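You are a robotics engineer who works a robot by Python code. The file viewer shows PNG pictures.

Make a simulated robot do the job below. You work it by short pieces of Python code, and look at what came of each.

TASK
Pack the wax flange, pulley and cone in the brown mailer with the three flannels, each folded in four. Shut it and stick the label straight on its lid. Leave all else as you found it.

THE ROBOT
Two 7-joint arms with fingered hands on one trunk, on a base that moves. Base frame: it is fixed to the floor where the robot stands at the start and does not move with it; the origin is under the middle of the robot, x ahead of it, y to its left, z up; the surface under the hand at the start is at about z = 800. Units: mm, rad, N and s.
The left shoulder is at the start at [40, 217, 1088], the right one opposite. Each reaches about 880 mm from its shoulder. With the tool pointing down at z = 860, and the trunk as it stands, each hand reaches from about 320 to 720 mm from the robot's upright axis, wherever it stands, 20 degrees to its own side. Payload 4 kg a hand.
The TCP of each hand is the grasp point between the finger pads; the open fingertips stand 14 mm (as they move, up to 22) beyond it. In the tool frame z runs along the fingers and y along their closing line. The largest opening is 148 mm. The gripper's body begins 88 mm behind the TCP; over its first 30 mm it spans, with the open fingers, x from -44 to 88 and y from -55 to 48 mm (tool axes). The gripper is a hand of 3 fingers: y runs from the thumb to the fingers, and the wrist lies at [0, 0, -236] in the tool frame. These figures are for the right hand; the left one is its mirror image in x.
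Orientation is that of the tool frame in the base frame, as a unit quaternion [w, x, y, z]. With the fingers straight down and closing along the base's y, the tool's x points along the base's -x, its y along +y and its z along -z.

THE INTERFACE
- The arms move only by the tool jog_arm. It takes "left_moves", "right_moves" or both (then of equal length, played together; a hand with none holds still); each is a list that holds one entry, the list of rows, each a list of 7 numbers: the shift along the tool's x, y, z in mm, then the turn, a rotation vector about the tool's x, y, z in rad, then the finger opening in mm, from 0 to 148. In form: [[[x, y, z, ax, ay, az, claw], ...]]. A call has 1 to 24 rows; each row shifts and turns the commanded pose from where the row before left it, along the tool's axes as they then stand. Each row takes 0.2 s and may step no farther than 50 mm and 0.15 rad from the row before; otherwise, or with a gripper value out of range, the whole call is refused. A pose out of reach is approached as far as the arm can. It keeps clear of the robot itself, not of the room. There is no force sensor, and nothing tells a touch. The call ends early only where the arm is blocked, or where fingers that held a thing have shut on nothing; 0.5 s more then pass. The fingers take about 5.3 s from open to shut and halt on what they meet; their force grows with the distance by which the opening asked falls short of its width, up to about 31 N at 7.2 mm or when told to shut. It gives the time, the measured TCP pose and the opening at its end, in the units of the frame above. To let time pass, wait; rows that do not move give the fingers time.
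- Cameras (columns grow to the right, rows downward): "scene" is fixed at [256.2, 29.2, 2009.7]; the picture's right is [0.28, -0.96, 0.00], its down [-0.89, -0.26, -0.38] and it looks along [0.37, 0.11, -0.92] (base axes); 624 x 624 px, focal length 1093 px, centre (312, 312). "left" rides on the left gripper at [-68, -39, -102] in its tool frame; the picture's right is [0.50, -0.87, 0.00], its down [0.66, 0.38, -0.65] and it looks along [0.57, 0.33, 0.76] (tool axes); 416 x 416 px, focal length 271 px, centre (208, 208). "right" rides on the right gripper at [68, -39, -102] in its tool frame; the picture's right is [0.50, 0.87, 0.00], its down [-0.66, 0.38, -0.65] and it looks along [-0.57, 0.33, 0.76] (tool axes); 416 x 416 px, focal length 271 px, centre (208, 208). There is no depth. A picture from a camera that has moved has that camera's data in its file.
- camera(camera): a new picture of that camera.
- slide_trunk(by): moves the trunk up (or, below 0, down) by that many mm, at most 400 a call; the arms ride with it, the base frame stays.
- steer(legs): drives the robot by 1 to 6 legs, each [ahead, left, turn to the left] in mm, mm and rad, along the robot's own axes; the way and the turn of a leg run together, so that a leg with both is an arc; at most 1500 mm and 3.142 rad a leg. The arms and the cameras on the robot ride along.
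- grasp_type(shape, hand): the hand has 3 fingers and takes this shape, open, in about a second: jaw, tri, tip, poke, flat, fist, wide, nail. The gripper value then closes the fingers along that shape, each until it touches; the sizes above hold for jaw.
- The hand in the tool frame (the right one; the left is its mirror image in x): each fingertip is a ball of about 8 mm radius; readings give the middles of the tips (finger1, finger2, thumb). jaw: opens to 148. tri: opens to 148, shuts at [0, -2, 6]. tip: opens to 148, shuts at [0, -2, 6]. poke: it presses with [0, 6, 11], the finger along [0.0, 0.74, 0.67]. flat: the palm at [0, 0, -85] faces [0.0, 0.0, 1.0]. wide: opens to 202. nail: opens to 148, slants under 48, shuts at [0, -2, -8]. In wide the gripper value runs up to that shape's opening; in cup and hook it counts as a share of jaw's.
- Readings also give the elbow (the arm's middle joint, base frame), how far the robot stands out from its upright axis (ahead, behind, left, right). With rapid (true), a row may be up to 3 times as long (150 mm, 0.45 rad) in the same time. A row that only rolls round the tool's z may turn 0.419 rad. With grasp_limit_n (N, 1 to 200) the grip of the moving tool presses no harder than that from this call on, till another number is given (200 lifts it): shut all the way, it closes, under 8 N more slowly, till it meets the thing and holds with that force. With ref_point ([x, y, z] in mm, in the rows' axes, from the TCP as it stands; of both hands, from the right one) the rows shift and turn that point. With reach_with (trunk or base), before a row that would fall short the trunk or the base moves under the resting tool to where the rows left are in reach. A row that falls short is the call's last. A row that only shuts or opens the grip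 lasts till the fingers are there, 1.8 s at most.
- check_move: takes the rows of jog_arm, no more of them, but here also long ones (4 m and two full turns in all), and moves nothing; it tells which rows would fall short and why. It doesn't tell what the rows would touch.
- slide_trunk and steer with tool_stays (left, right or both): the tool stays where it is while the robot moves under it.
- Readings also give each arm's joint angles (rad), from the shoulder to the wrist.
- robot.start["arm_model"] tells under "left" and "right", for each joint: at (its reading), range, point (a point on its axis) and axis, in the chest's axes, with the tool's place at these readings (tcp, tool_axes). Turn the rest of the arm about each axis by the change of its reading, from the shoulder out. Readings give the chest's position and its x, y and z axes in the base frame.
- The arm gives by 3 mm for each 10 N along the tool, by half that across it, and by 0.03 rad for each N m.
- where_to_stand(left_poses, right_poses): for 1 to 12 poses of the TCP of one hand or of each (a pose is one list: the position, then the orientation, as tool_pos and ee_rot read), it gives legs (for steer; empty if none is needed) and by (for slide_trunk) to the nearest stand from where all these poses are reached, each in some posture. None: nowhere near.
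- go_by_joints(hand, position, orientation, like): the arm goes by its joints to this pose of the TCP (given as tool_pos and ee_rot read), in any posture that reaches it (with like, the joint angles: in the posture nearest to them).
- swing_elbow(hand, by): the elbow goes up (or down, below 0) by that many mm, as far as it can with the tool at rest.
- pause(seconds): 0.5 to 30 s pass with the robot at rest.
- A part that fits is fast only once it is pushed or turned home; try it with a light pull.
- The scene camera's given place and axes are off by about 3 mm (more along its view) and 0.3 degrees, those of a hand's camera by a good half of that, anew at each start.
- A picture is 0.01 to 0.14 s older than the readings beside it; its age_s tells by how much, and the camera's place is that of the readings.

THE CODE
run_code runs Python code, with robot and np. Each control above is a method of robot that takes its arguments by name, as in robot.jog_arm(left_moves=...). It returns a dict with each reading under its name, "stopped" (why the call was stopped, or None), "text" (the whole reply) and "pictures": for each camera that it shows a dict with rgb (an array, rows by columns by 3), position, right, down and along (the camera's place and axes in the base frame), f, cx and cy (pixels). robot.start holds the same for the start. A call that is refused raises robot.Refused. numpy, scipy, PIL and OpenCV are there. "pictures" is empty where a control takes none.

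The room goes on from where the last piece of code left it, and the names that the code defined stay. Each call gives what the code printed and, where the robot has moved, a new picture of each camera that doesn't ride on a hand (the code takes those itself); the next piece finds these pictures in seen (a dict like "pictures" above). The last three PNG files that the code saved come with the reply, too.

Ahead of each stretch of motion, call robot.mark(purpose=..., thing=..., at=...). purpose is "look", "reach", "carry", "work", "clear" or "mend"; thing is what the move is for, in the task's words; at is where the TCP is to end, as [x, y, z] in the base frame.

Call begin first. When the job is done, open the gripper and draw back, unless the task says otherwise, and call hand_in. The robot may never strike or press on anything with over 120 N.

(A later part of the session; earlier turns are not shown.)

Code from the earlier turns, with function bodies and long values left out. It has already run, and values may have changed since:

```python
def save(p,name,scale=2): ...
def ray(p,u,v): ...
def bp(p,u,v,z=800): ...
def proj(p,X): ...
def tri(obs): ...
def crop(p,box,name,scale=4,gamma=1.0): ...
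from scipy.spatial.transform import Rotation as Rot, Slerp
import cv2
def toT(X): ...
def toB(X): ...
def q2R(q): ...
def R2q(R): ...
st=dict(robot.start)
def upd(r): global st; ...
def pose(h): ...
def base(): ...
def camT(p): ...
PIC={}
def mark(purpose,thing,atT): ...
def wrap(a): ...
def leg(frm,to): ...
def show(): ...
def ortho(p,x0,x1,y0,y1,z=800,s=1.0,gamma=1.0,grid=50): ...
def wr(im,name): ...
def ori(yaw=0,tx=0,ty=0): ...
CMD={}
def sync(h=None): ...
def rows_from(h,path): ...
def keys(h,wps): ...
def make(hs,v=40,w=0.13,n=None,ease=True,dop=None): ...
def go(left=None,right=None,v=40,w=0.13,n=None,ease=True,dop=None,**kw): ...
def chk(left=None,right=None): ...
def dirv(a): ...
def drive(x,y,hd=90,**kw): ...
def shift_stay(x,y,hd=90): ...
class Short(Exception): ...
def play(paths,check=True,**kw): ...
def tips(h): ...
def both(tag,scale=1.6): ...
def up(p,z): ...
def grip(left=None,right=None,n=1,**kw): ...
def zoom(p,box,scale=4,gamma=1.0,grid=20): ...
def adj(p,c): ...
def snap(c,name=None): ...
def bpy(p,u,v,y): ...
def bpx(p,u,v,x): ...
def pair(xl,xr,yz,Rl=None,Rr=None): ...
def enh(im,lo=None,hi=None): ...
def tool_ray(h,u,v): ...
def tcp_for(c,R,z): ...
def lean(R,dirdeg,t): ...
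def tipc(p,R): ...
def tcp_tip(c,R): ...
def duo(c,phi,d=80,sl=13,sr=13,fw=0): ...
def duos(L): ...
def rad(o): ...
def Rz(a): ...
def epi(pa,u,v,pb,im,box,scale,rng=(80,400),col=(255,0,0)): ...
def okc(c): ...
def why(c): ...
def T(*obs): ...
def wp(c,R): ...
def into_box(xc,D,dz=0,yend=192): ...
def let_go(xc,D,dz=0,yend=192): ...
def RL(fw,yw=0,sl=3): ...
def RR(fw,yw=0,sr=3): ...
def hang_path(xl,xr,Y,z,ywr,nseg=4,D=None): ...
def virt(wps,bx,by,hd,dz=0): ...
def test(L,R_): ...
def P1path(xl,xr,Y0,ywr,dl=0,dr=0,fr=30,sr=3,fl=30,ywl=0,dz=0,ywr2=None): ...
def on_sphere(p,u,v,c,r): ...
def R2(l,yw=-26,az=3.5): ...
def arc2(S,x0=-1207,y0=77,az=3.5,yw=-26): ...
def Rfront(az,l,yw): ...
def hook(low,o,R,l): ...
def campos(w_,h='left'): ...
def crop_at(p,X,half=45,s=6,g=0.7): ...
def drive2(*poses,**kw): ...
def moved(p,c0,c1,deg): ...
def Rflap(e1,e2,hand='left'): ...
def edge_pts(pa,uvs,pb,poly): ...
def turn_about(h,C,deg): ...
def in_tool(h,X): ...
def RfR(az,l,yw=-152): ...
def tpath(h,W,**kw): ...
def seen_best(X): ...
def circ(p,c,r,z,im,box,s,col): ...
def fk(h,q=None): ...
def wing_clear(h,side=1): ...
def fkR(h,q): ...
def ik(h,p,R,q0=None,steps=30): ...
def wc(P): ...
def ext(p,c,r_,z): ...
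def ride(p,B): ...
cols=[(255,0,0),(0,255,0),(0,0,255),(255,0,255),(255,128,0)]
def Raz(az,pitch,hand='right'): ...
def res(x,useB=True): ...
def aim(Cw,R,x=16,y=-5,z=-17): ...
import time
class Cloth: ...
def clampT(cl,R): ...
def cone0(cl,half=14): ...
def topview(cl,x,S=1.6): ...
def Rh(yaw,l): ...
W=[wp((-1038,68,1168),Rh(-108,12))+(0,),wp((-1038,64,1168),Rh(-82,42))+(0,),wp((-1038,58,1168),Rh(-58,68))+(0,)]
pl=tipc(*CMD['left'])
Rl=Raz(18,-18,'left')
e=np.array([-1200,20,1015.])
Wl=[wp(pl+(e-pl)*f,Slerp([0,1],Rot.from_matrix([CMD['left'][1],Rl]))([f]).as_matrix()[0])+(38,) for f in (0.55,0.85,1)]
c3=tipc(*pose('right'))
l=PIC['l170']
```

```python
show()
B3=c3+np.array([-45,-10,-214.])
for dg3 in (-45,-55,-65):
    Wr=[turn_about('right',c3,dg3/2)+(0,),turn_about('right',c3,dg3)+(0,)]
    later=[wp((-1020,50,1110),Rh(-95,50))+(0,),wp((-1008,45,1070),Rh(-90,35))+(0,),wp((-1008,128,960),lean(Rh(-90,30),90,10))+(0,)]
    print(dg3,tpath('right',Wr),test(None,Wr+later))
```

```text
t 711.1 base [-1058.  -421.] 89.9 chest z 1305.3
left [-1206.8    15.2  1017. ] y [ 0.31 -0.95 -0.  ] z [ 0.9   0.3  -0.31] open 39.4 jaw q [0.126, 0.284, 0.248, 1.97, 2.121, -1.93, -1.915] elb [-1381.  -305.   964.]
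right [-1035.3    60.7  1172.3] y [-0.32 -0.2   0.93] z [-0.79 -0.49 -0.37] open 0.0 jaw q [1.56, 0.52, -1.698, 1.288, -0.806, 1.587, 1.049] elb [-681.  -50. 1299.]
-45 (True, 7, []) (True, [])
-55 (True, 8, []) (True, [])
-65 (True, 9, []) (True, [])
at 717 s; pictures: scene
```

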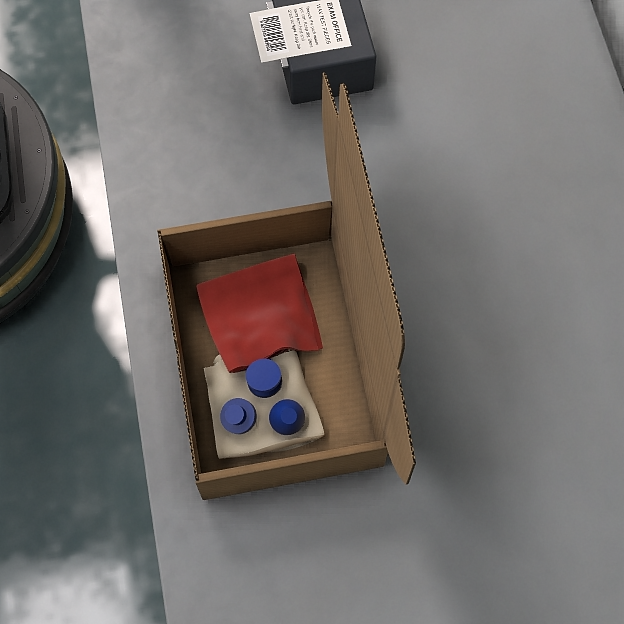

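```python
dg3=-50; Bn=Rz(dg3)@(B3-c3)+c3
mark('reach','grey flannel',Bn+[10,8,14])
Rb=Raz(30,-16,'left'); pre=Bn+[0,0,12]-112*Rb[:,2]
go(left=[wp(pre,Rb)+(38,)],right=[turn_about('right',c3,dg3)+(0,)],v=12,w=0.06)
time.sleep(2.5)
both('171',2); l2=PIC['l171']; c4=tipc(*pose('right'))
print(np.round(proj(l2,Bn)))
```

```text
left at [-1174.6    26.7   998.7] err [-1.3 -1.1 -0. ] rot err [-0.002, 0.005, 0.003] open 39.4
right at [-1035.4    55.6  1172.6] err [-1.3  0.1  0.5] rot err [-0.0, -0.001, 0.002] open 0.0
[206.  87.]
at 721 s; pictures: scene, hands.png
```

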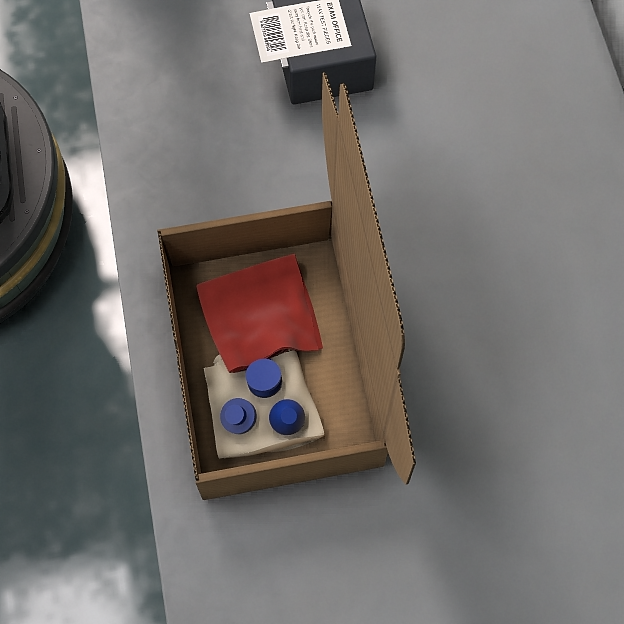

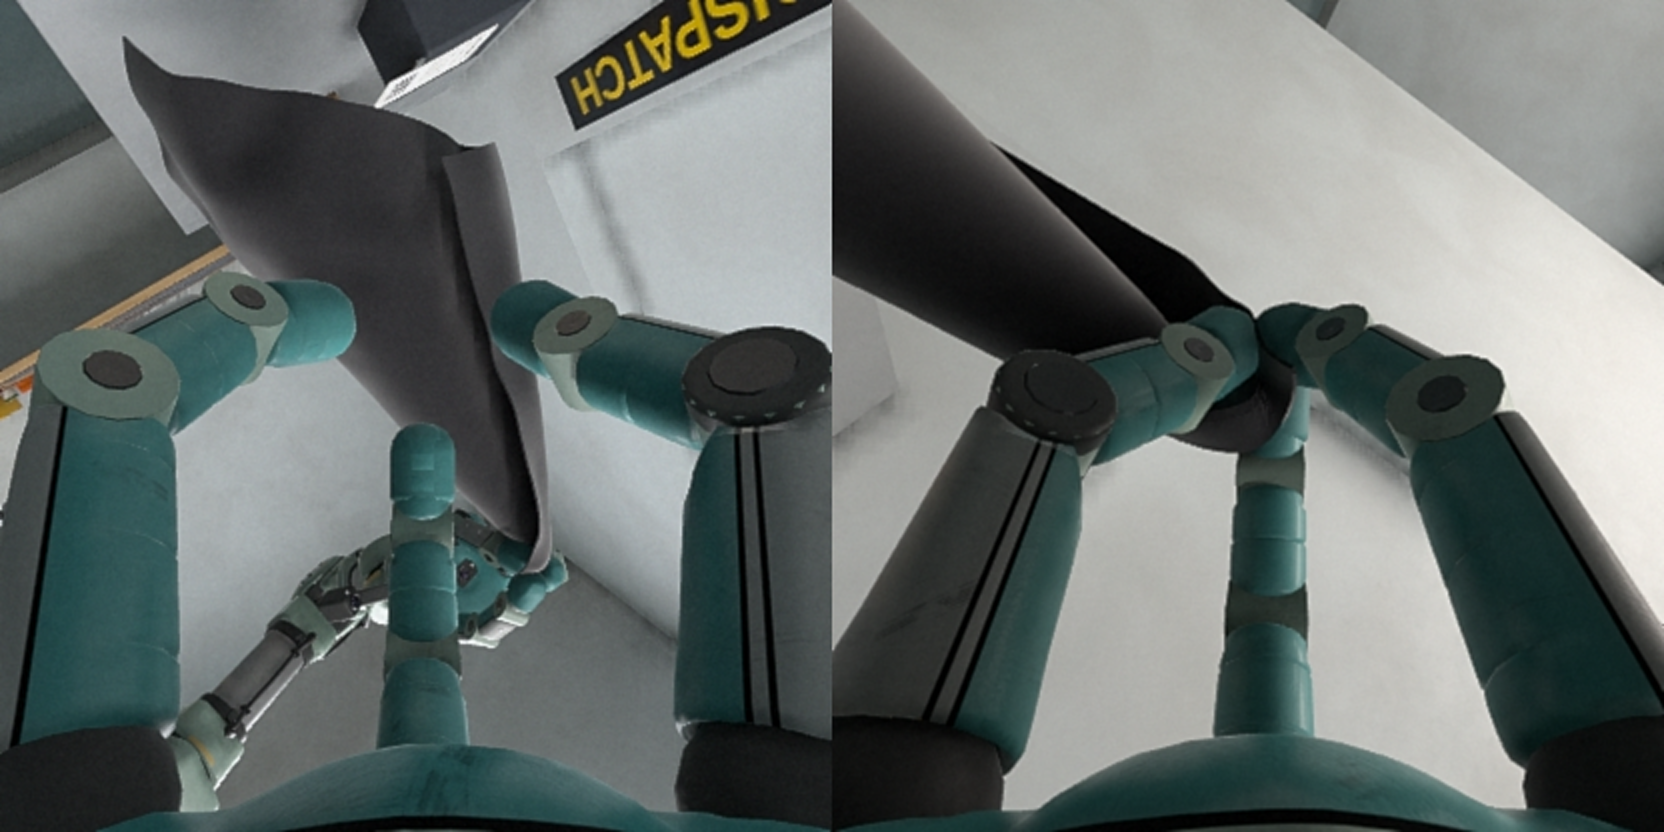

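```python
l2=snap('left','l172'); lm=moved(PIC['l170'],c3,c4,dg3)
box=np.array([150,30,300,200]); im=zoom(l2,box,6,0.33,10)
for (u,v),c_ in zip([(191,71),(258,37),(162,36),(225,54)],cols): epi(lm,u,v,l2,im,box,6,(150,350),c_)
wr(im,'z1.png')
```

```text
at 721 s; pictures: z1.png
```

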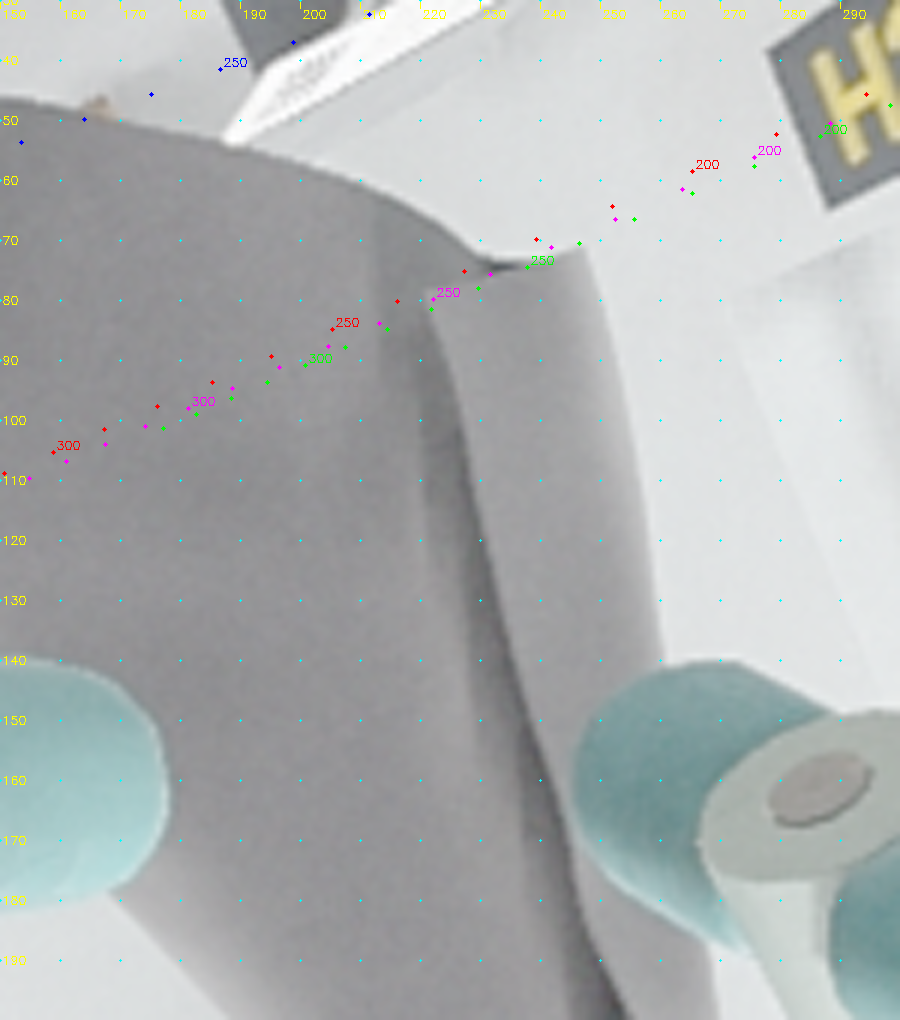

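```python
B=T((lm,191,71),(l2,221,78)); print(B-c4,np.linalg.norm(B-c4))
print('bottom edge of flap'); Eb=edge_pts(lm,[(205,64),(220,56),(240,46),(255,39)],l2,[(221,78),(232,75.5),(240,74),(247.5,71)])
print('up edge'); Eu=edge_pts(lm,[(197,95),(207,118),(222,150)],l2,[(221,78),(224,88),(228,108),(232,130),(238,152),(245,175),(250,195),(258,215)])
print('next layer bottom'); En=edge_pts(lm,[(245,34),(225,34),(205,35),(185,35),(165,36),(150,30),(125,32)],l2,[(238,74),(230,73),(222,67),(210,60.5),(190,54),(150,46),(110,41),(88,37),(72,28),(62,18)])
```

```text
[-1087.    96.   954.] err 0.0 from left 120
[ -46.55   38.77 -214.23] 222.63528491764097
bottom edge of flap
(205, 64) [-1078.   104.   955.] 0.0
(220, 56) [-1067.   112.   955.] 0.0
(240, 46) [-1054.   123.   957.] 0.0
(255, 39) [-1046.   132.   958.] 0.0
up edge
(197, 95) [-1088.    91.   971.] 0.1
(207, 118) [-1085.    86.   991.] 0.2
(222, 150) [-1081.    81.  1022.] 0.2
next layer bottom
(245, 34) [-1043.   124.   950.] 0.1
(225, 34) [-1053.   114.   943.] 0.1
(205, 35) [-1062.   103.   936.] 0.0
(185, 35) [-1068.    90.   927.] 0.1
(165, 36) [-1072.    75.   919.] 0.1
(150, 30) [-1066.    57.   904.] 0.0
(125, 32) [-1071.    32.   891.] 0.0
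at 721 s; pictures: none, as the robot has not moved
```

```python
e1=Eu[1]-B; e1/=np.linalg.norm(e1); e2=Eb[1]-B; e2[2]=-2; e2/=np.linalg.norm(e2)
Rb2=Rflap(e1,e2,'left'); print(np.round(Rb2,2))
off=tipc(*pose('left'))-tipc(*CMD['left'])
print(test([wp(aim(B,Rb2,-16,-3,24),Rb2)+(38,),wp(aim(B,Rb2,-16,-3,-17),Rb2)+(38,)],None))
go(left=[wp(aim(B,Rb2,-16,-3,26),Rb2)+(38,)],v=14,w=0.07)
l3=snap('left','l173'); box=np.array([130,60,290,260]); im=zoom(l3,box,5,0.33,10); epi(l2,221,78,l3,im,box,5,(170,280))
for X in [B]+list(Eu[:2])+list(Eb[:3]):
    q=(proj(l3,X)-box[:2])*5; cv2.circle(im,(int(q[0]),int(q[1])),4,(0,255,0),-1)
wr(im,'z1.png')
```

```text
[[ 0.2   0.61  0.77]
 [-0.12 -0.76  0.63]
 [ 0.97 -0.22 -0.08]]
(True, [])
left at [-1105.5    69.7   971.3] err [-2.  -1.2  0. ] rot err [-0.003, 0.003, 0.004] open 39.4
at 724 s; pictures: scene, z1.png
```

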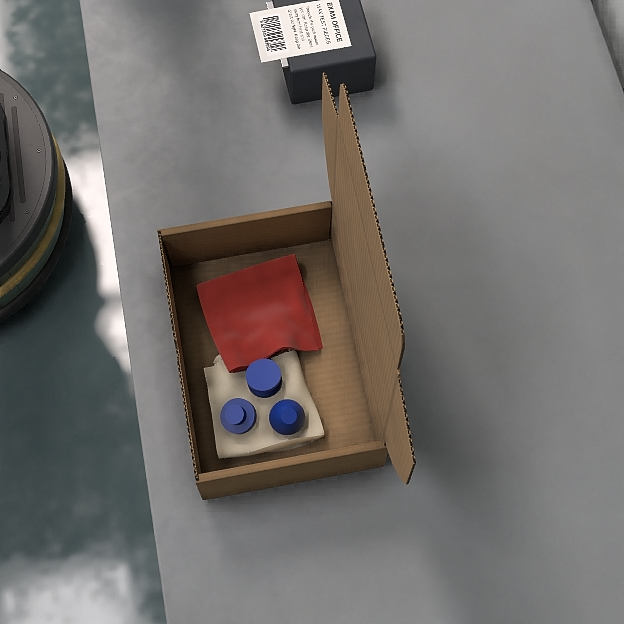

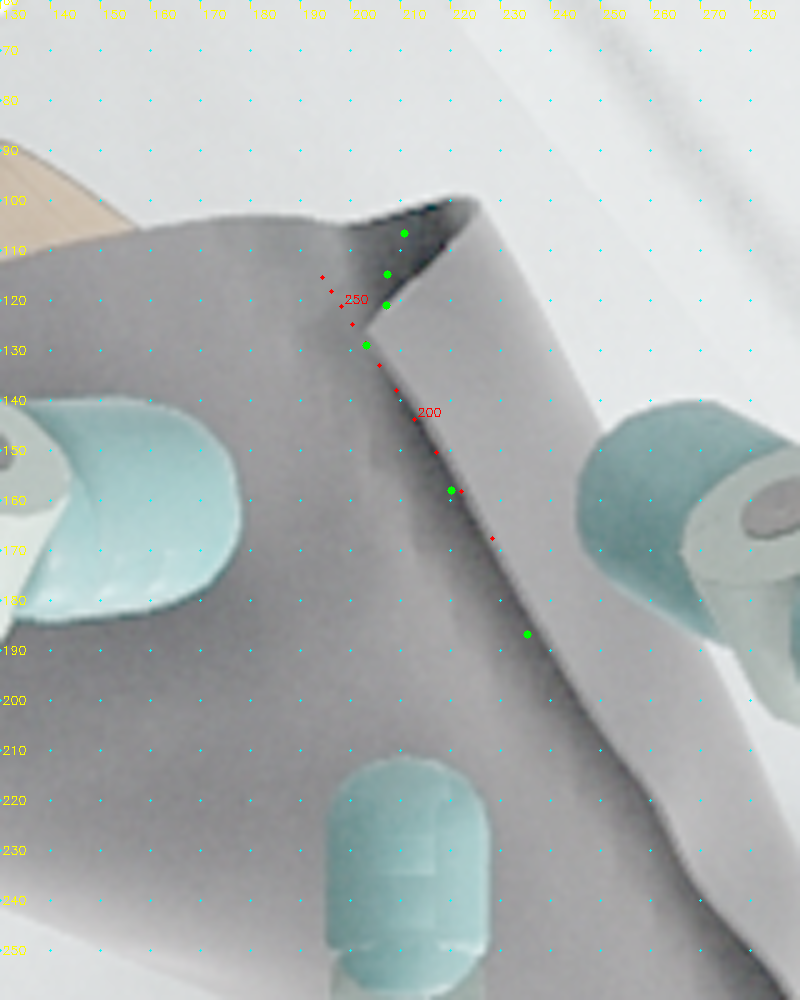

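```python
B=T((l2,221,78),(l3,203.5,126)); print(in_tool('left',B),np.linalg.norm(B-c4))
Lb=T((l2,247.5,71),(l3,225,101)); print(in_tool('left',Lb))
En=edge_pts(l3,[(213,101.5),(200,105),(185,103),(165,105),(140,110)],l2,[(238,74),(230,73),(222,67),(210,60.5),(190,54),(150,46),(110,41)])
for X in En: f=(c4[2]-975)/(c4[2]-X[2]); print(in_tool('left',c4+(X-c4)*f))
```

```text
[-1082.    98.   954.] err 0.7 from left 41
[-15.  -2.  31.] 222.34793200602496
[-1064.   130.   959.] err 1.5 from left 74
[-10. -16.  65.]
(213, 101.5) [-1046.   131.   957.] 0.0
(200, 105) [-1056.   118.   950.] 0.0
(185, 103) [-1062.   109.   942.] 0.0
(165, 105) [-1070.    96.   933.] 0.0
(140, 110) [-1077.    82.   925.] 0.1
[ 9. -4. 75.]
[ 9.  1. 59.]
[ 9.  6. 50.]
[10. 11. 38.]
[10. 18. 26.]
at 724 s; pictures: none, as the robot has not moved
```

```python
Rb3=Rb2@Rot.from_rotvec([np.radians(15),0,0]).as_matrix()
off=tipc(*pose('left'))-tipc(*CMD['left'])
go(left=[wp(aim(B,Rb3,-16,2,12),Rb3)+(38,),wp(aim(B,Rb3,-16,1,-17),Rb3)+(38,)],v=8,w=0.07)
l4=snap('left','l174'); box=np.array([130,80,290,280]); im=zoom(l4,box,5,0.33,10)
q=(proj(l4,B)-box[:2])*5; cv2.circle(im,(int(q[0]),int(q[1])),4,(0,255,0),-1)
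wr(im,'z1.png')
```

```text
left at [-1072.1   104.9   969.3] err [-2.3 -0.9  0.1] rot err [0.002, 0.001, -0.001] open 39.4
at 727 s; pictures: scene, z1.png
```

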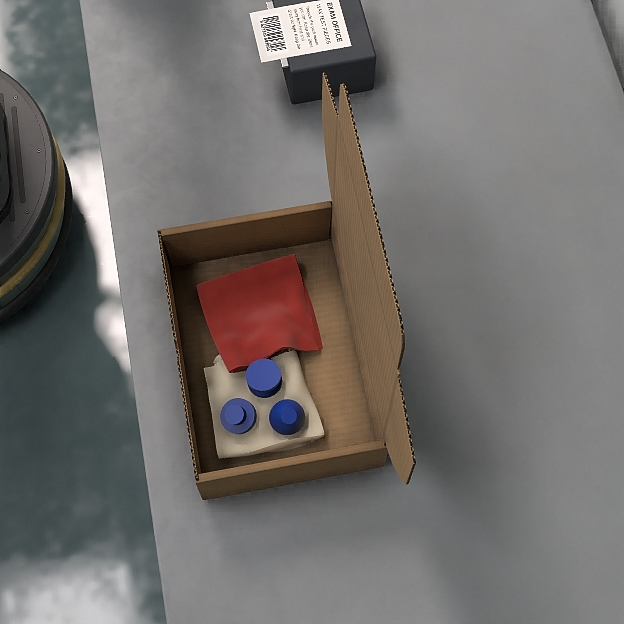

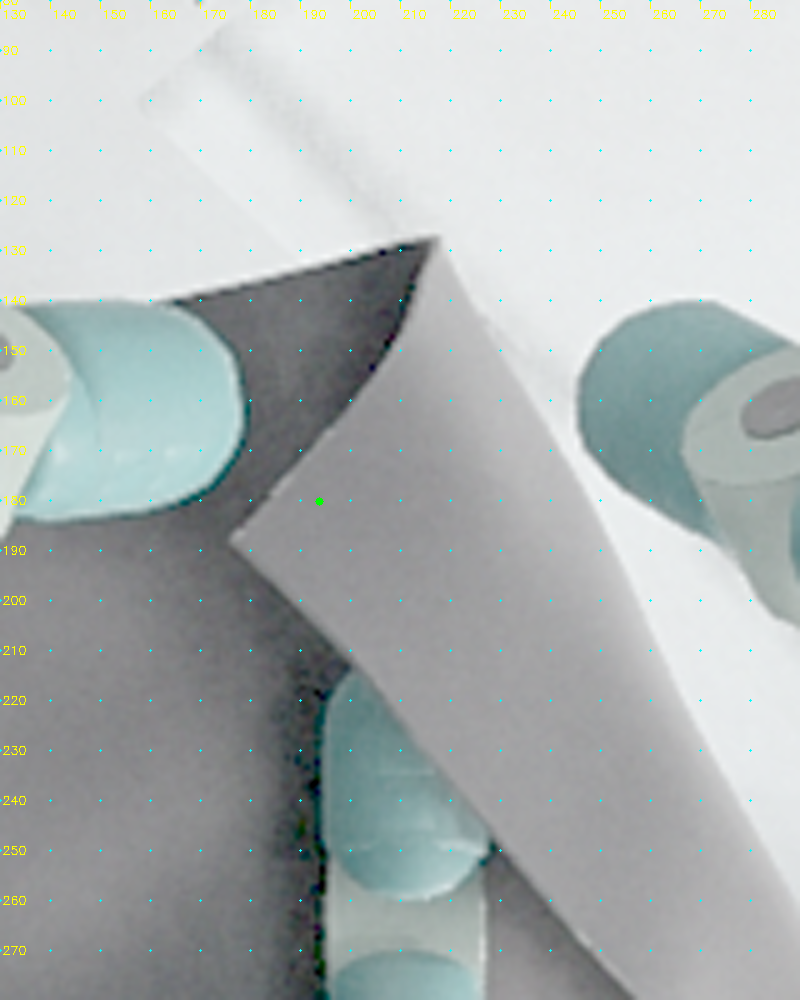

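```python
o,d=ray(l4,176,188); d=d/np.linalg.norm(d)
for t in (100,105,110,115,120): print(t,in_tool('left',o+d*t),round(np.linalg.norm(o+d*t-c4)))
grip(left=0,grasp_limit_n=12)
l5=snap('left','l175'); wr(zoom(l5,[130,80,290,280],5,0.33,10),'z1.png'); print(st['left_fingertips'])
```

```text
100 [-23.   4. -28.] 229
105 [-21.   6. -24.] 227
110 [-18.   8. -20.] 224
115 [-16.  10. -16.] 222
120 [-14.  12. -12.] 220
left at [-1072.1   105.    969.6] err [-2.3 -0.8  0.4] rot err [0.002, 0.001, -0.001] open 0.0
[[-6.9, 5.5, 6.3], [8.0, 5.3, 6.6], [-0.1, -3.8, 7.3]]
at 732 s; pictures: scene, z1.png
```

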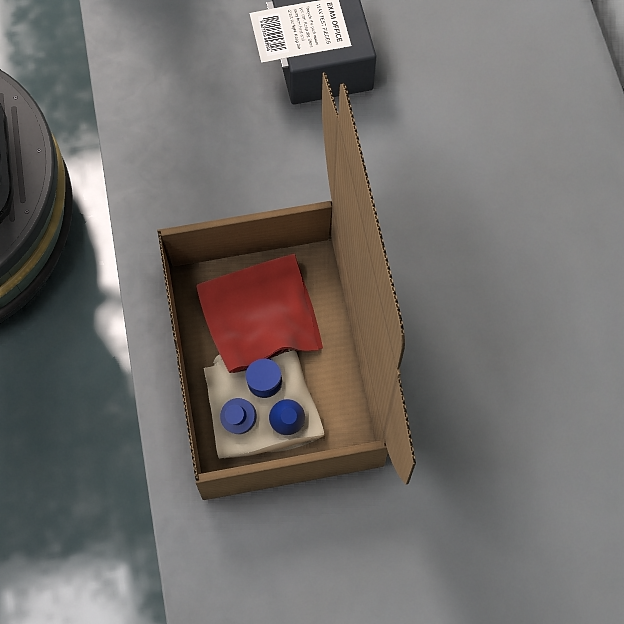

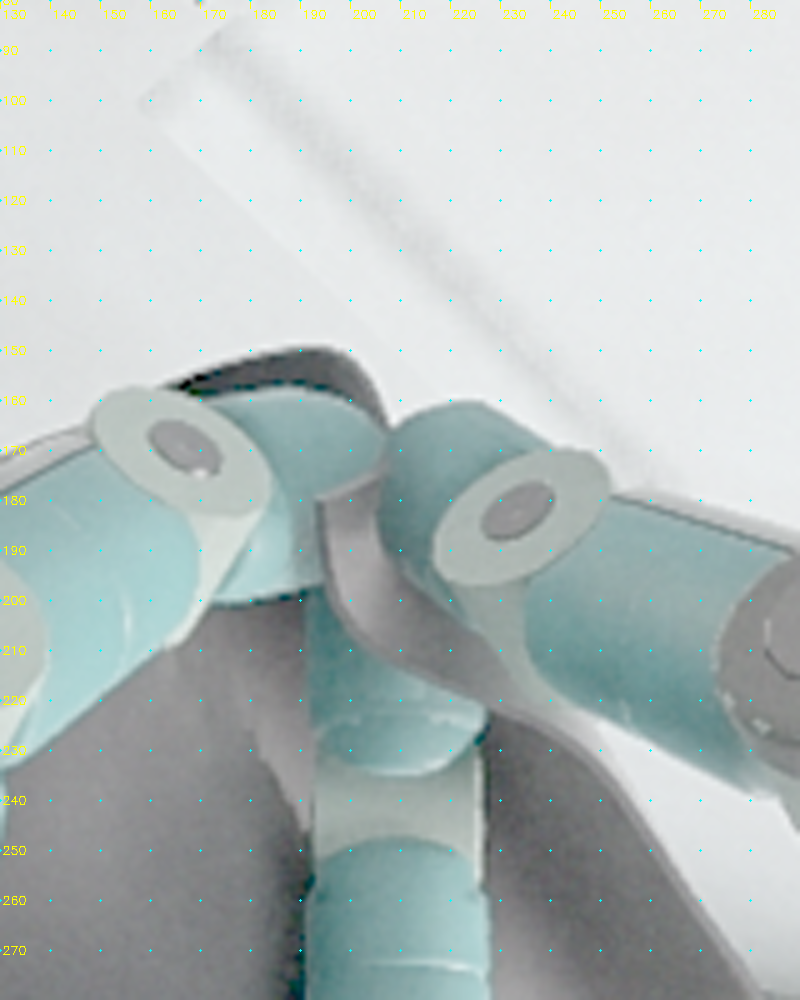

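```python
def Rr(az,l,roll): return Rz(az-180)@Rh(-90,l)@Rot.from_rotvec([0,0,np.radians(roll)]).as_matrix()
def hang_path2(xl,xr,Y,z,R_r,nseg=4):
    cl0,cr0=tipc(*CMD['left']),tipc(*CMD['right'])
    cl1,cr1=np.array([xl,Y,z]),np.array([xr,Y,z])
    d0=cl0-cr0; d1=cl1-cr1; n0,n1=np.linalg.norm(d0),np.linalg.norm(d1)
    ax=np.cross(d0,d1); ang=np.arctan2(np.linalg.norm(ax),d0@d1); ax/=np.linalg.norm(ax)
    sl=Slerp([0,1],Rot.from_matrix([CMD['left'][1],RL(0)])); sr=Slerp([0,1],Rot.from_matrix([CMD['right'][1],R_r]))
    L=[];R_=[]
    for s in np.arange(1,nseg+1)/nseg:
        cr=cr0+(cr1-cr0)*s; d=Rot.from_rotvec(ax*ang*s).apply(d0)/n0*(n0+(n1-n0)*s-(6*np.sin(np.pi*s)))
        L.append(wp(cr+d,sl(s).as_matrix())+(0,)); R_.append(wp(cr,sr(s).as_matrix())+(0,))
    return L,R_
show()
Rdrag=Rr(165,55,45)
HL,HR=hang_path2(-1213,-1013,45,1075,Rdrag)
print([np.round(tipc(*w_[:2])).tolist() for w_ in HL]); print(test(HL,HR))
lay=[(48,1035),(70,1002),(128,960),(205,902)]
LL=[wp((-1213,y,z),RL(0))+(0,) for y,z in lay]; LR=[wp((-1008,y,z),Rdrag)+(0,) for y,z in lay]
print(test(HL+LL,HR+LR))
fold=[(165,900,8,45,30),(123,886,15,38,15),(95,855,20,32,5),(85,828,22,28,0),(85,818,22,28,0)]
FL=[wp((-1213,y,z),RL(fw))+(0,) for y,z,fw,l_,ro in fold]; FR=[wp((-1008,y,z),Rr(165,l_,ro))+(0,) for y,z,fw,l_,ro in fold]
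print(test(HL+LL+FL,HR+LR+FR))
w_=LR[-1]; print('wrist',np.round(w_[0]-236*w_[1][:,2]),'cam',np.round(campos(w_,'right')),np.round(campos(FR[-1],'right')))
```

```text
t 731.7 base [-1058.  -421.] 89.9 chest z 1305.0
left [-1072.1   105.    969.6] y [ 0.78 -0.57 -0.24] z [ 0.59  0.81 -0.02] open 0.0 jaw q [0.024, 0.188, -0.408, 1.84, 0.915, -0.326, -2.361] elb [-1328.  -341.   946.]
right [-1035.4    55.3  1172.8] y [-0.36  0.12  0.93] z [-0.88  0.28 -0.38] open 0.0 jaw q [1.878, 0.801, -2.14, 2.15, -0.649, -0.035, 2.238] elb [-592. -118. 1373.]
[[-1129.0, 101.0, 974.0], [-1175.0, 86.0, 996.0], [-1205.0, 66.0, 1032.0], [-1213.0, 45.0, 1075.0]]
(True, [])
(True, [])
(True, [])
wrist [-817.  155. 1042.] cam [-954.  114.  982.] [-945.   -2.  896.]
at 733 s; pictures: scene
```

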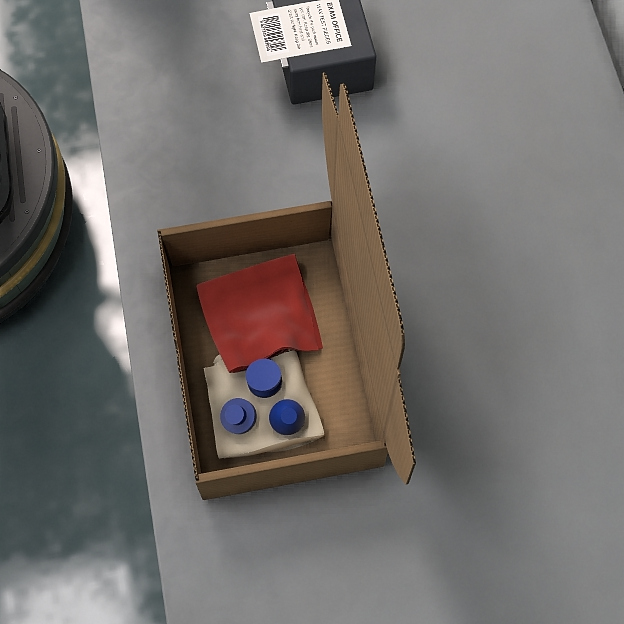

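```python
mark('work','grey flannel',(-1213,45,1081))
go(left=HL,right=HR,v=18,w=0.1)
time.sleep(1.5)
both('176',2); print(st['left_fingertips'],st['right_fingertips']); show()
```

```text
left at [-1216.3    41.9  1080.6] err [-3.  -1.1 -0.4] rot err [0.004, 0.002, 0.004] open 0.0
right at [-1011.     45.5  1080.4] err [-2.3  0.2  0.8] rot err [-0.001, 0.0, -0.004] open 0.0
[[-6.9, 5.5, 6.3], [7.5, 5.0, 6.8], [0.4, -4.8, 8.4]] [[5.9, 3.8, 9.1], [-2.9, 7.7, 5.2], [-0.1, -5.7, 6.8]]
t 736.9 base [-1058.  -421.] 89.9 chest z 1305.7
left [-1216.3    41.9  1080.6] y [ 0. -1. -0.] z [ 0.05  0.   -1.  ] open 0.0 jaw q [1.318, 0.66, -1.175, 1.957, 2.309, -2.283, -1.058] elb [-1472.   -78.  1241.]
right [-1011.     45.5  1080.4] y [-0.21  0.79  0.58] z [-0.79  0.21 -0.57] open 0.0 jaw q [1.895, 0.712, -2.354, 2.096, -0.246, 0.0, 2.532] elb [-614. -100. 1379.]
at 738 s; pictures: scene, hands.png
```

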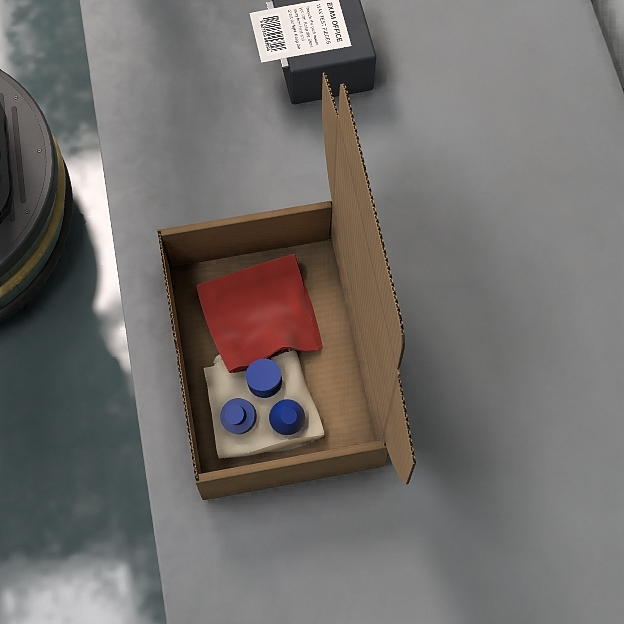

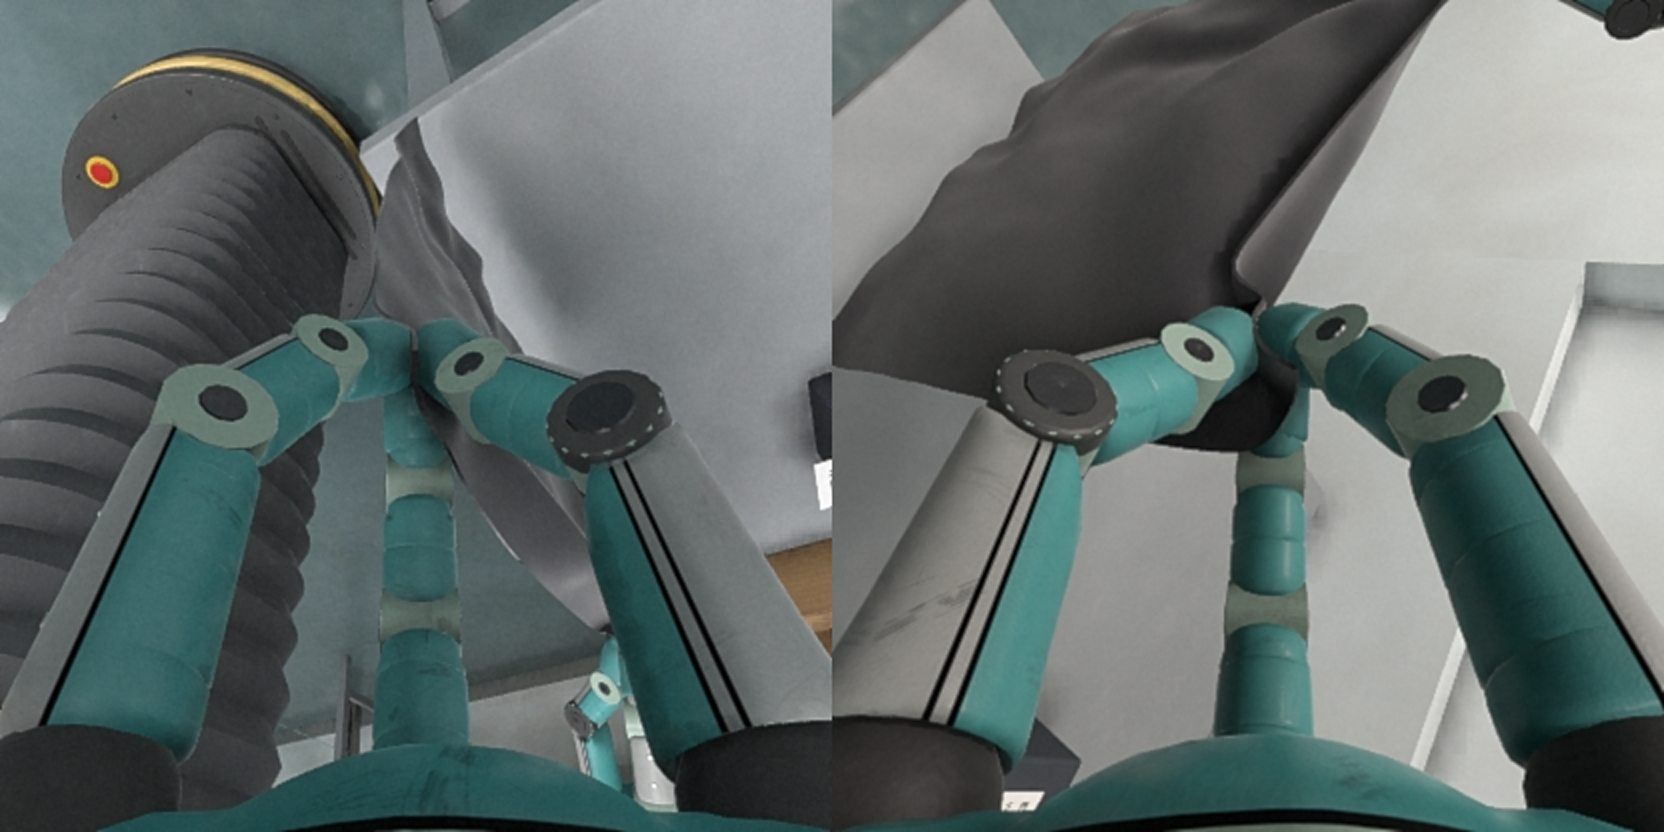

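```python
both('177',2); l=PIC['l177']; r=PIC['r177']
wr(np.hstack([zoom(l,[170,130,280,260],7,0.4,10),zoom(l,[160,30,290,160],7,0.5,10)]),'z1.png')
cl_,cr_=tipc(*pose('left')),tipc(*pose('right')); print(cl_,cr_,np.linalg.norm(cl_-cr_))
o,d=ray(l,208,59); d=d/np.linalg.norm(d)
for t in (310,330,350,370): print(t,np.round(o+d*t),round(np.linalg.norm(o+d*t-cl_)),np.round(proj(r,o+d*t)))
```

```text
[-1216.01    43.95  1074.62] [-1015.32    45.23  1075.8 ] 200.70348665352782
310 [-1218.    48.   880.] 195 [155.  18.]
330 [-1213.    46.   861.] 214 [141.  21.]
350 [-1209.    44.   841.] 233 [128.  25.]
370 [-1204.    42.   822.] 253 [115.  28.]
at 738 s; pictures: hands.png, z1.png
```

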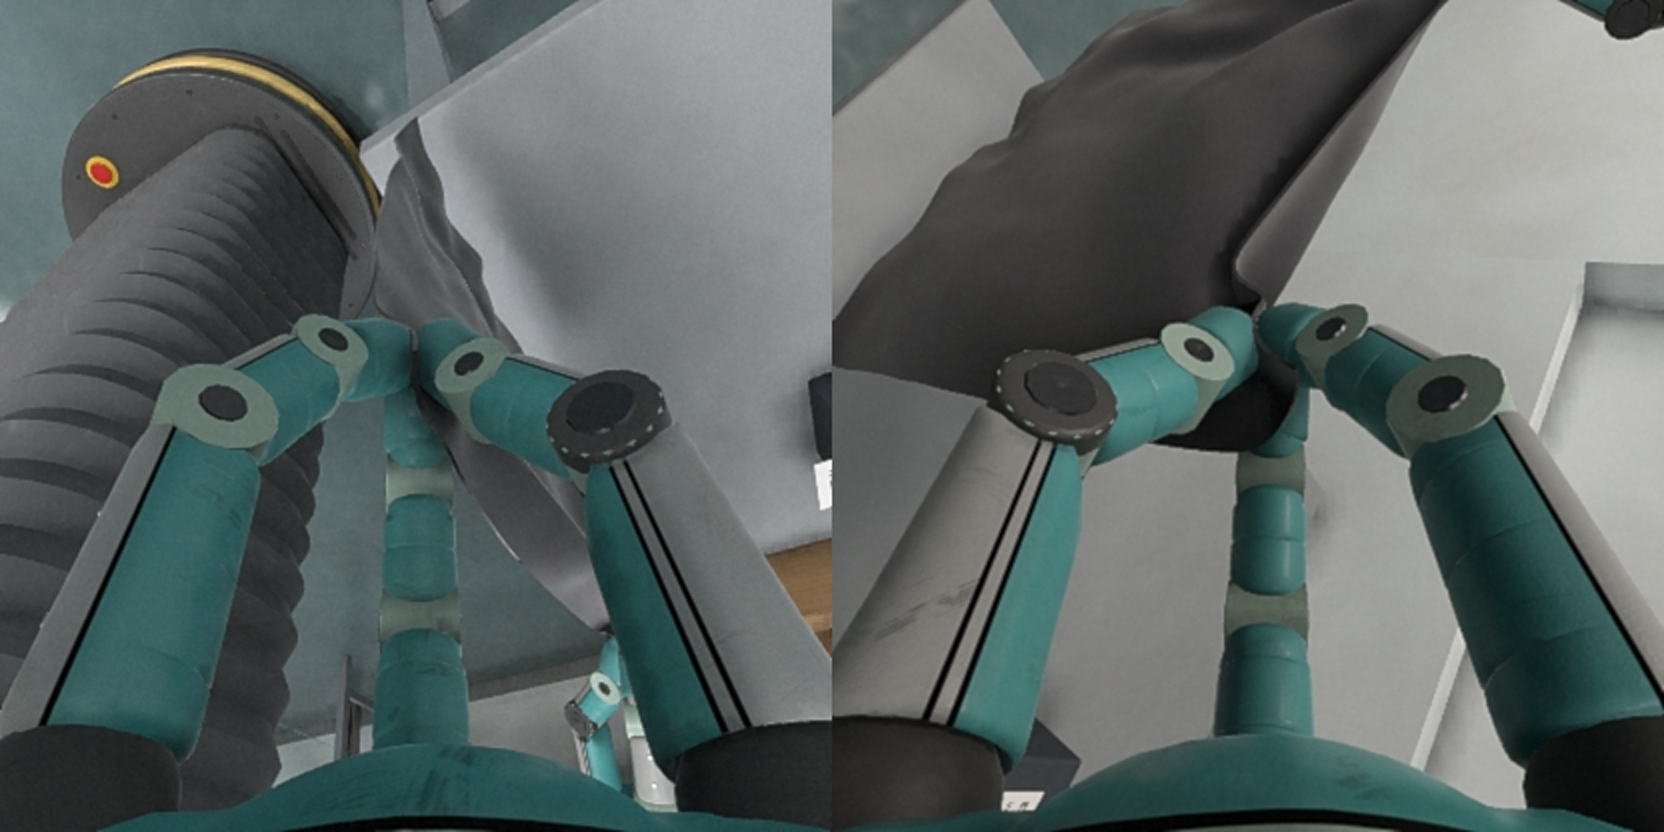

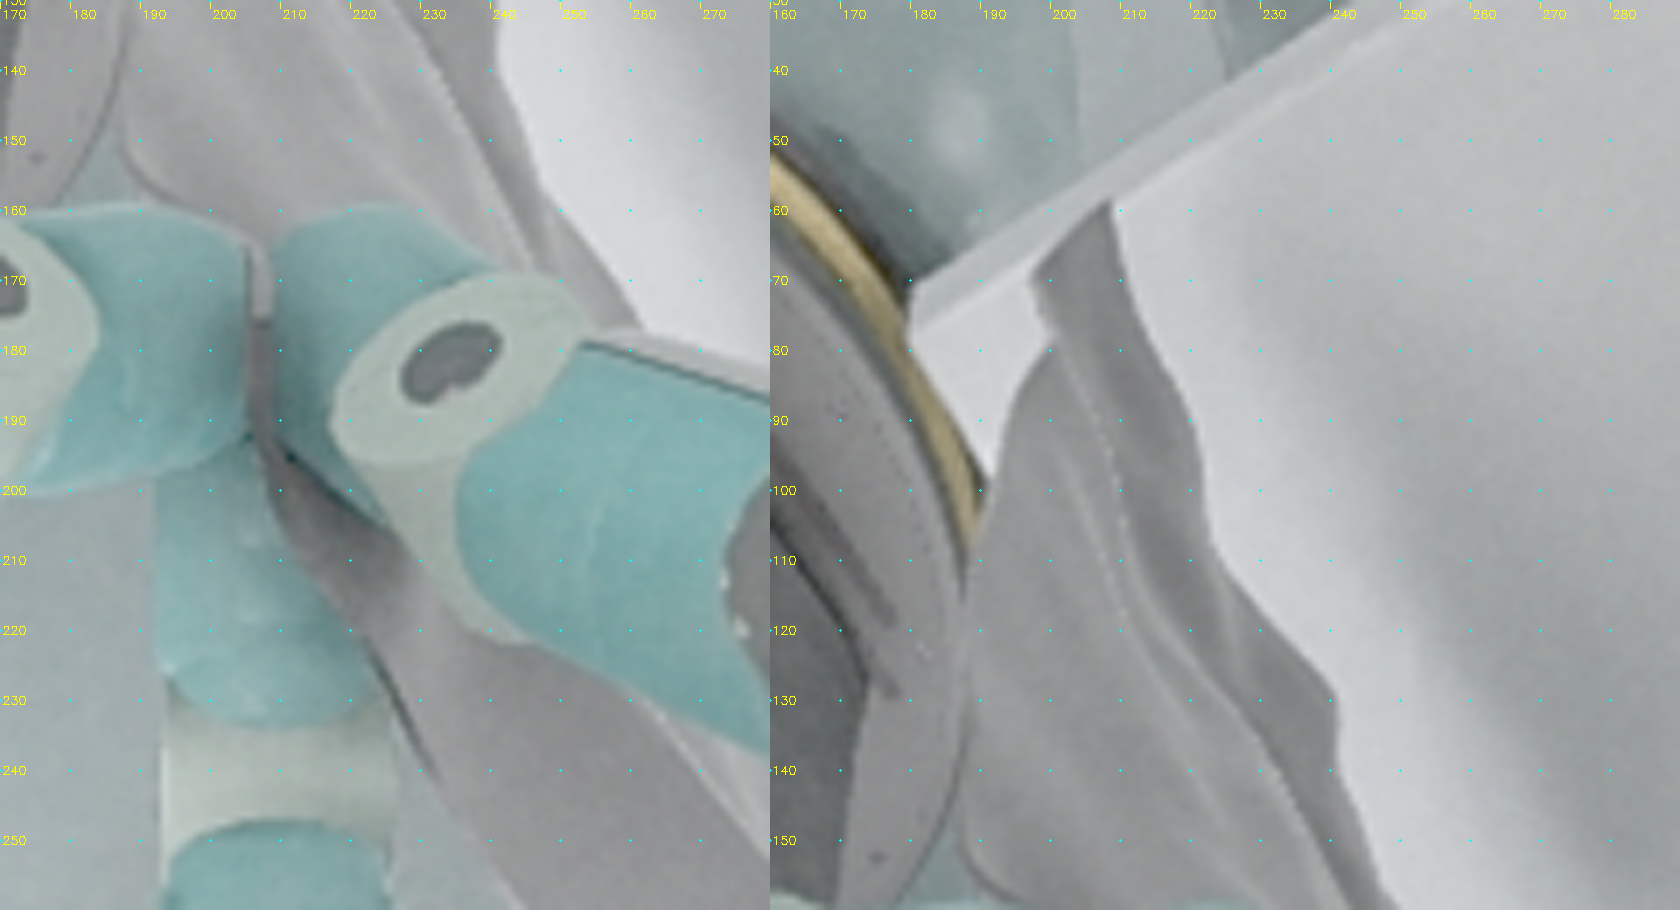

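```python
mark('work','grey flannel',(-1213,205,908))
lay=[(48,1040),(70,1006),(128,963),(205,904)]
LL=[wp((-1213,y,z),RL(0))+(0,) for y,z in lay]; LR=[wp((x,y,z),Rdrag)+(0,) for (y,z),x in zip(lay,(-1012,-1011,-1009,-1007))]
go(left=LL,right=LR,v=15)
both('178',2); l=PIC['l178']; r=PIC['r178']; print(st['left_fingertips'])
wr(np.hstack([ortho(l,-1280,-950,-20,300,802,2.6,0.6,25),ortho(r,-1280,-950,-20,300,802,2.6,0.6,25)]),'z1.png')
```

```text
left at [-1216.    202.8   909.7] err [-2.6 -0.2 -0.3] rot err [0.002, 0.0, 0.002] open 0.0
right at [-1004.5   205.7   909.3] err [-1.8  0.4  0.7] rot err [-0.0, 0.001, -0.003] open 0.0
[[-6.9, 5.5, 6.3], [7.5, 5.0, 6.8], [0.4, -4.8, 8.4]]
at 742 s; pictures: scene, hands.png, z1.png
```

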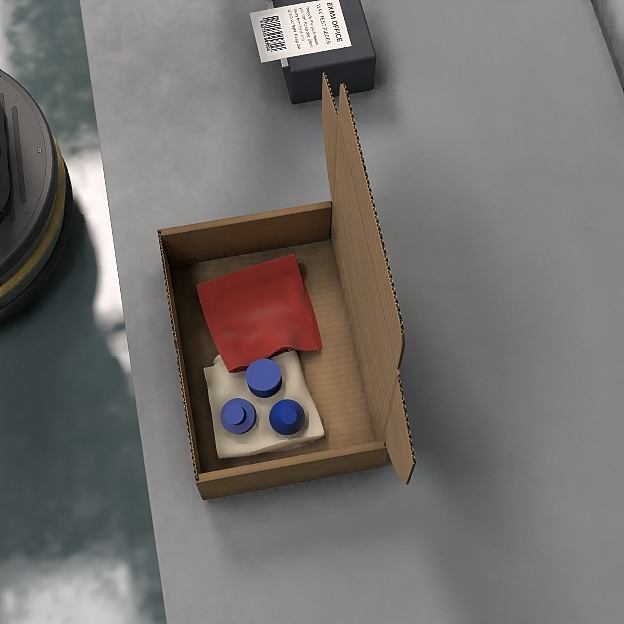

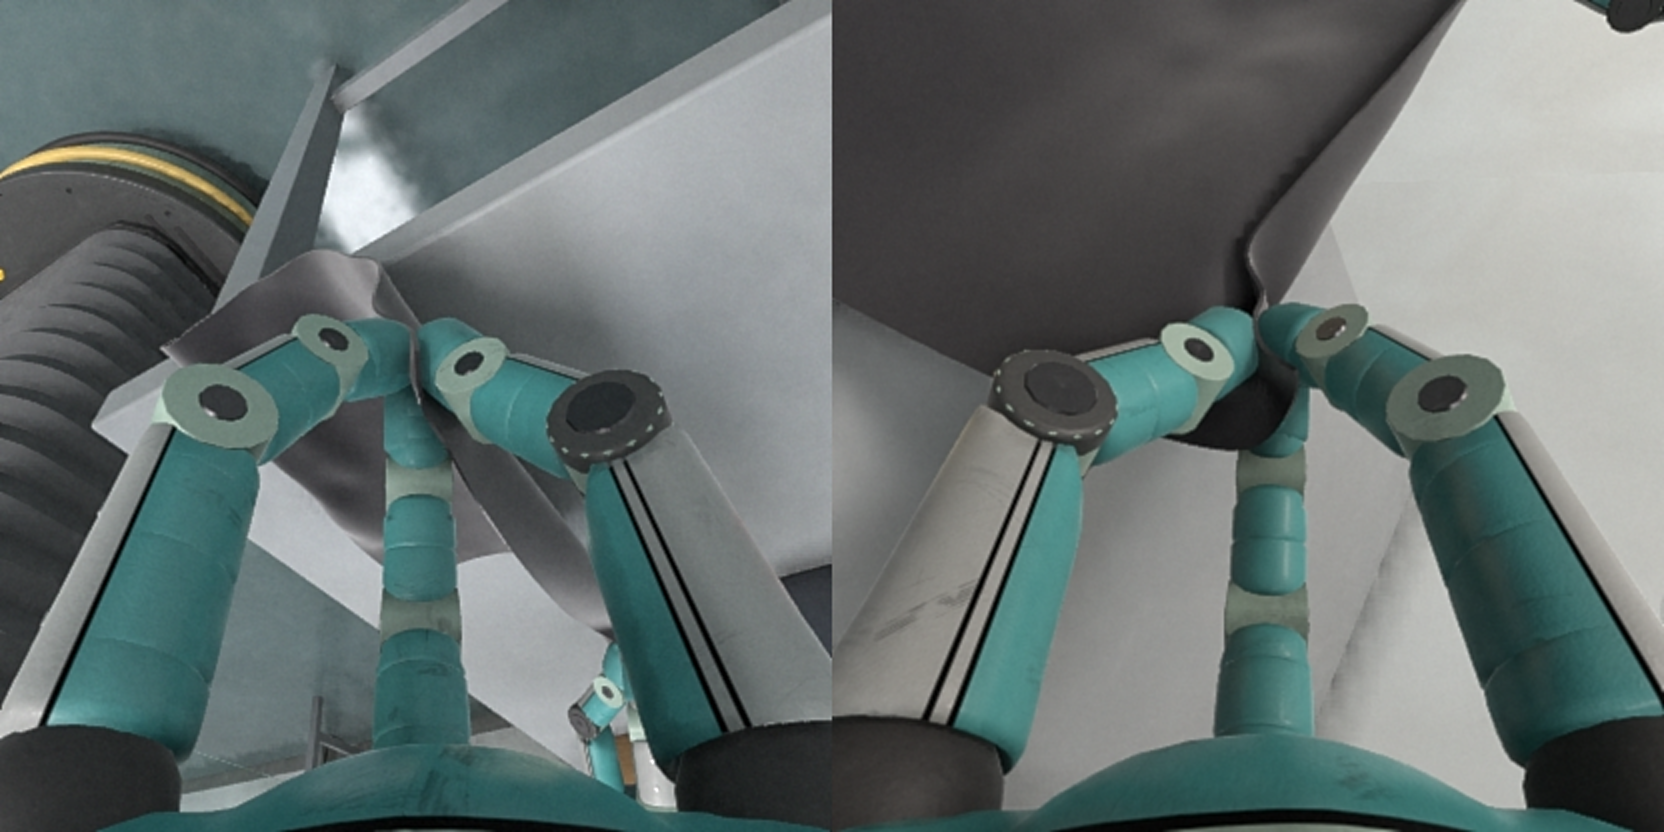

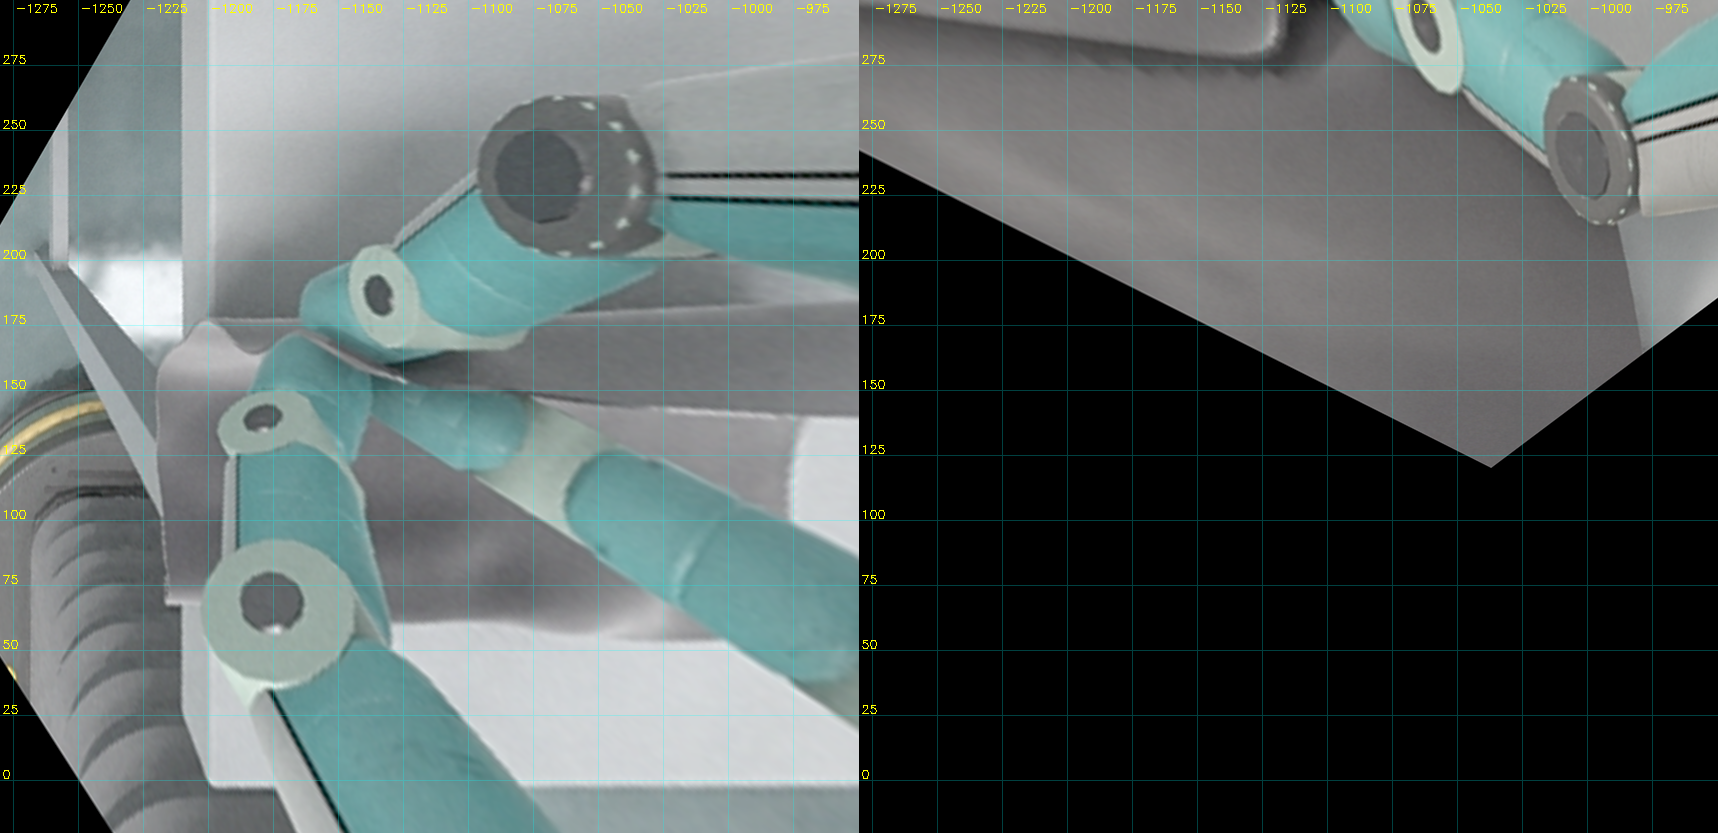

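```python
go(left=[wp((-1230,226,900),RL(0))+(0,)],right=[wp((-1025,226,900),Rdrag)+(0,)],v=8)
both('179',2); l=PIC['l179']; r=PIC['r179']; print(st['left_fingertips'])
wr(np.hstack([ortho(l,-1280,-950,-20,300,802,2.6,0.6,25),zoom(l,[40,100,290,342],3.44,0.5,20)[:832]]),'z1.png')
```

```text
left at [-1233.2   224.5   905.4] err [-2.8  0.5 -0.6] rot err [-0.001, -0.001, 0.004] open 0.0
right at [-1022.4   226.3   904.8] err [-1.8  0.   0.2] rot err [-0.003, 0.0, -0.003] open 0.0
[[-6.9, 5.5, 6.3], [7.5, 5.0, 6.8], [0.4, -4.8, 8.4]]
Traceback (most recent call last):
  File "code284", line 4, in <module>
    wr(np.hstack([ortho(l,-1280,-950,-20,300,802,2.6,0.6,25),zoom(l,[40,100,290,342],3.44,0.5,20)[:832]]),'z1.png')
       ~~~~~~~~~^^^^^^^^^^^^^^^^^^^^^^^^^^^^^^^^^^^^^^^^^^^^^^^^^^^^^^^^^^^^^^^^^^^^^^^^^^^^^^^^^^^^^^^^^
ValueError: all the input array dimensions except for the concatenation axis must match exactly, but along dimension 0, the array at index 0 has size 833 and the array at index 1 has size 832
at 743 s; pictures: scene, hands.png
```

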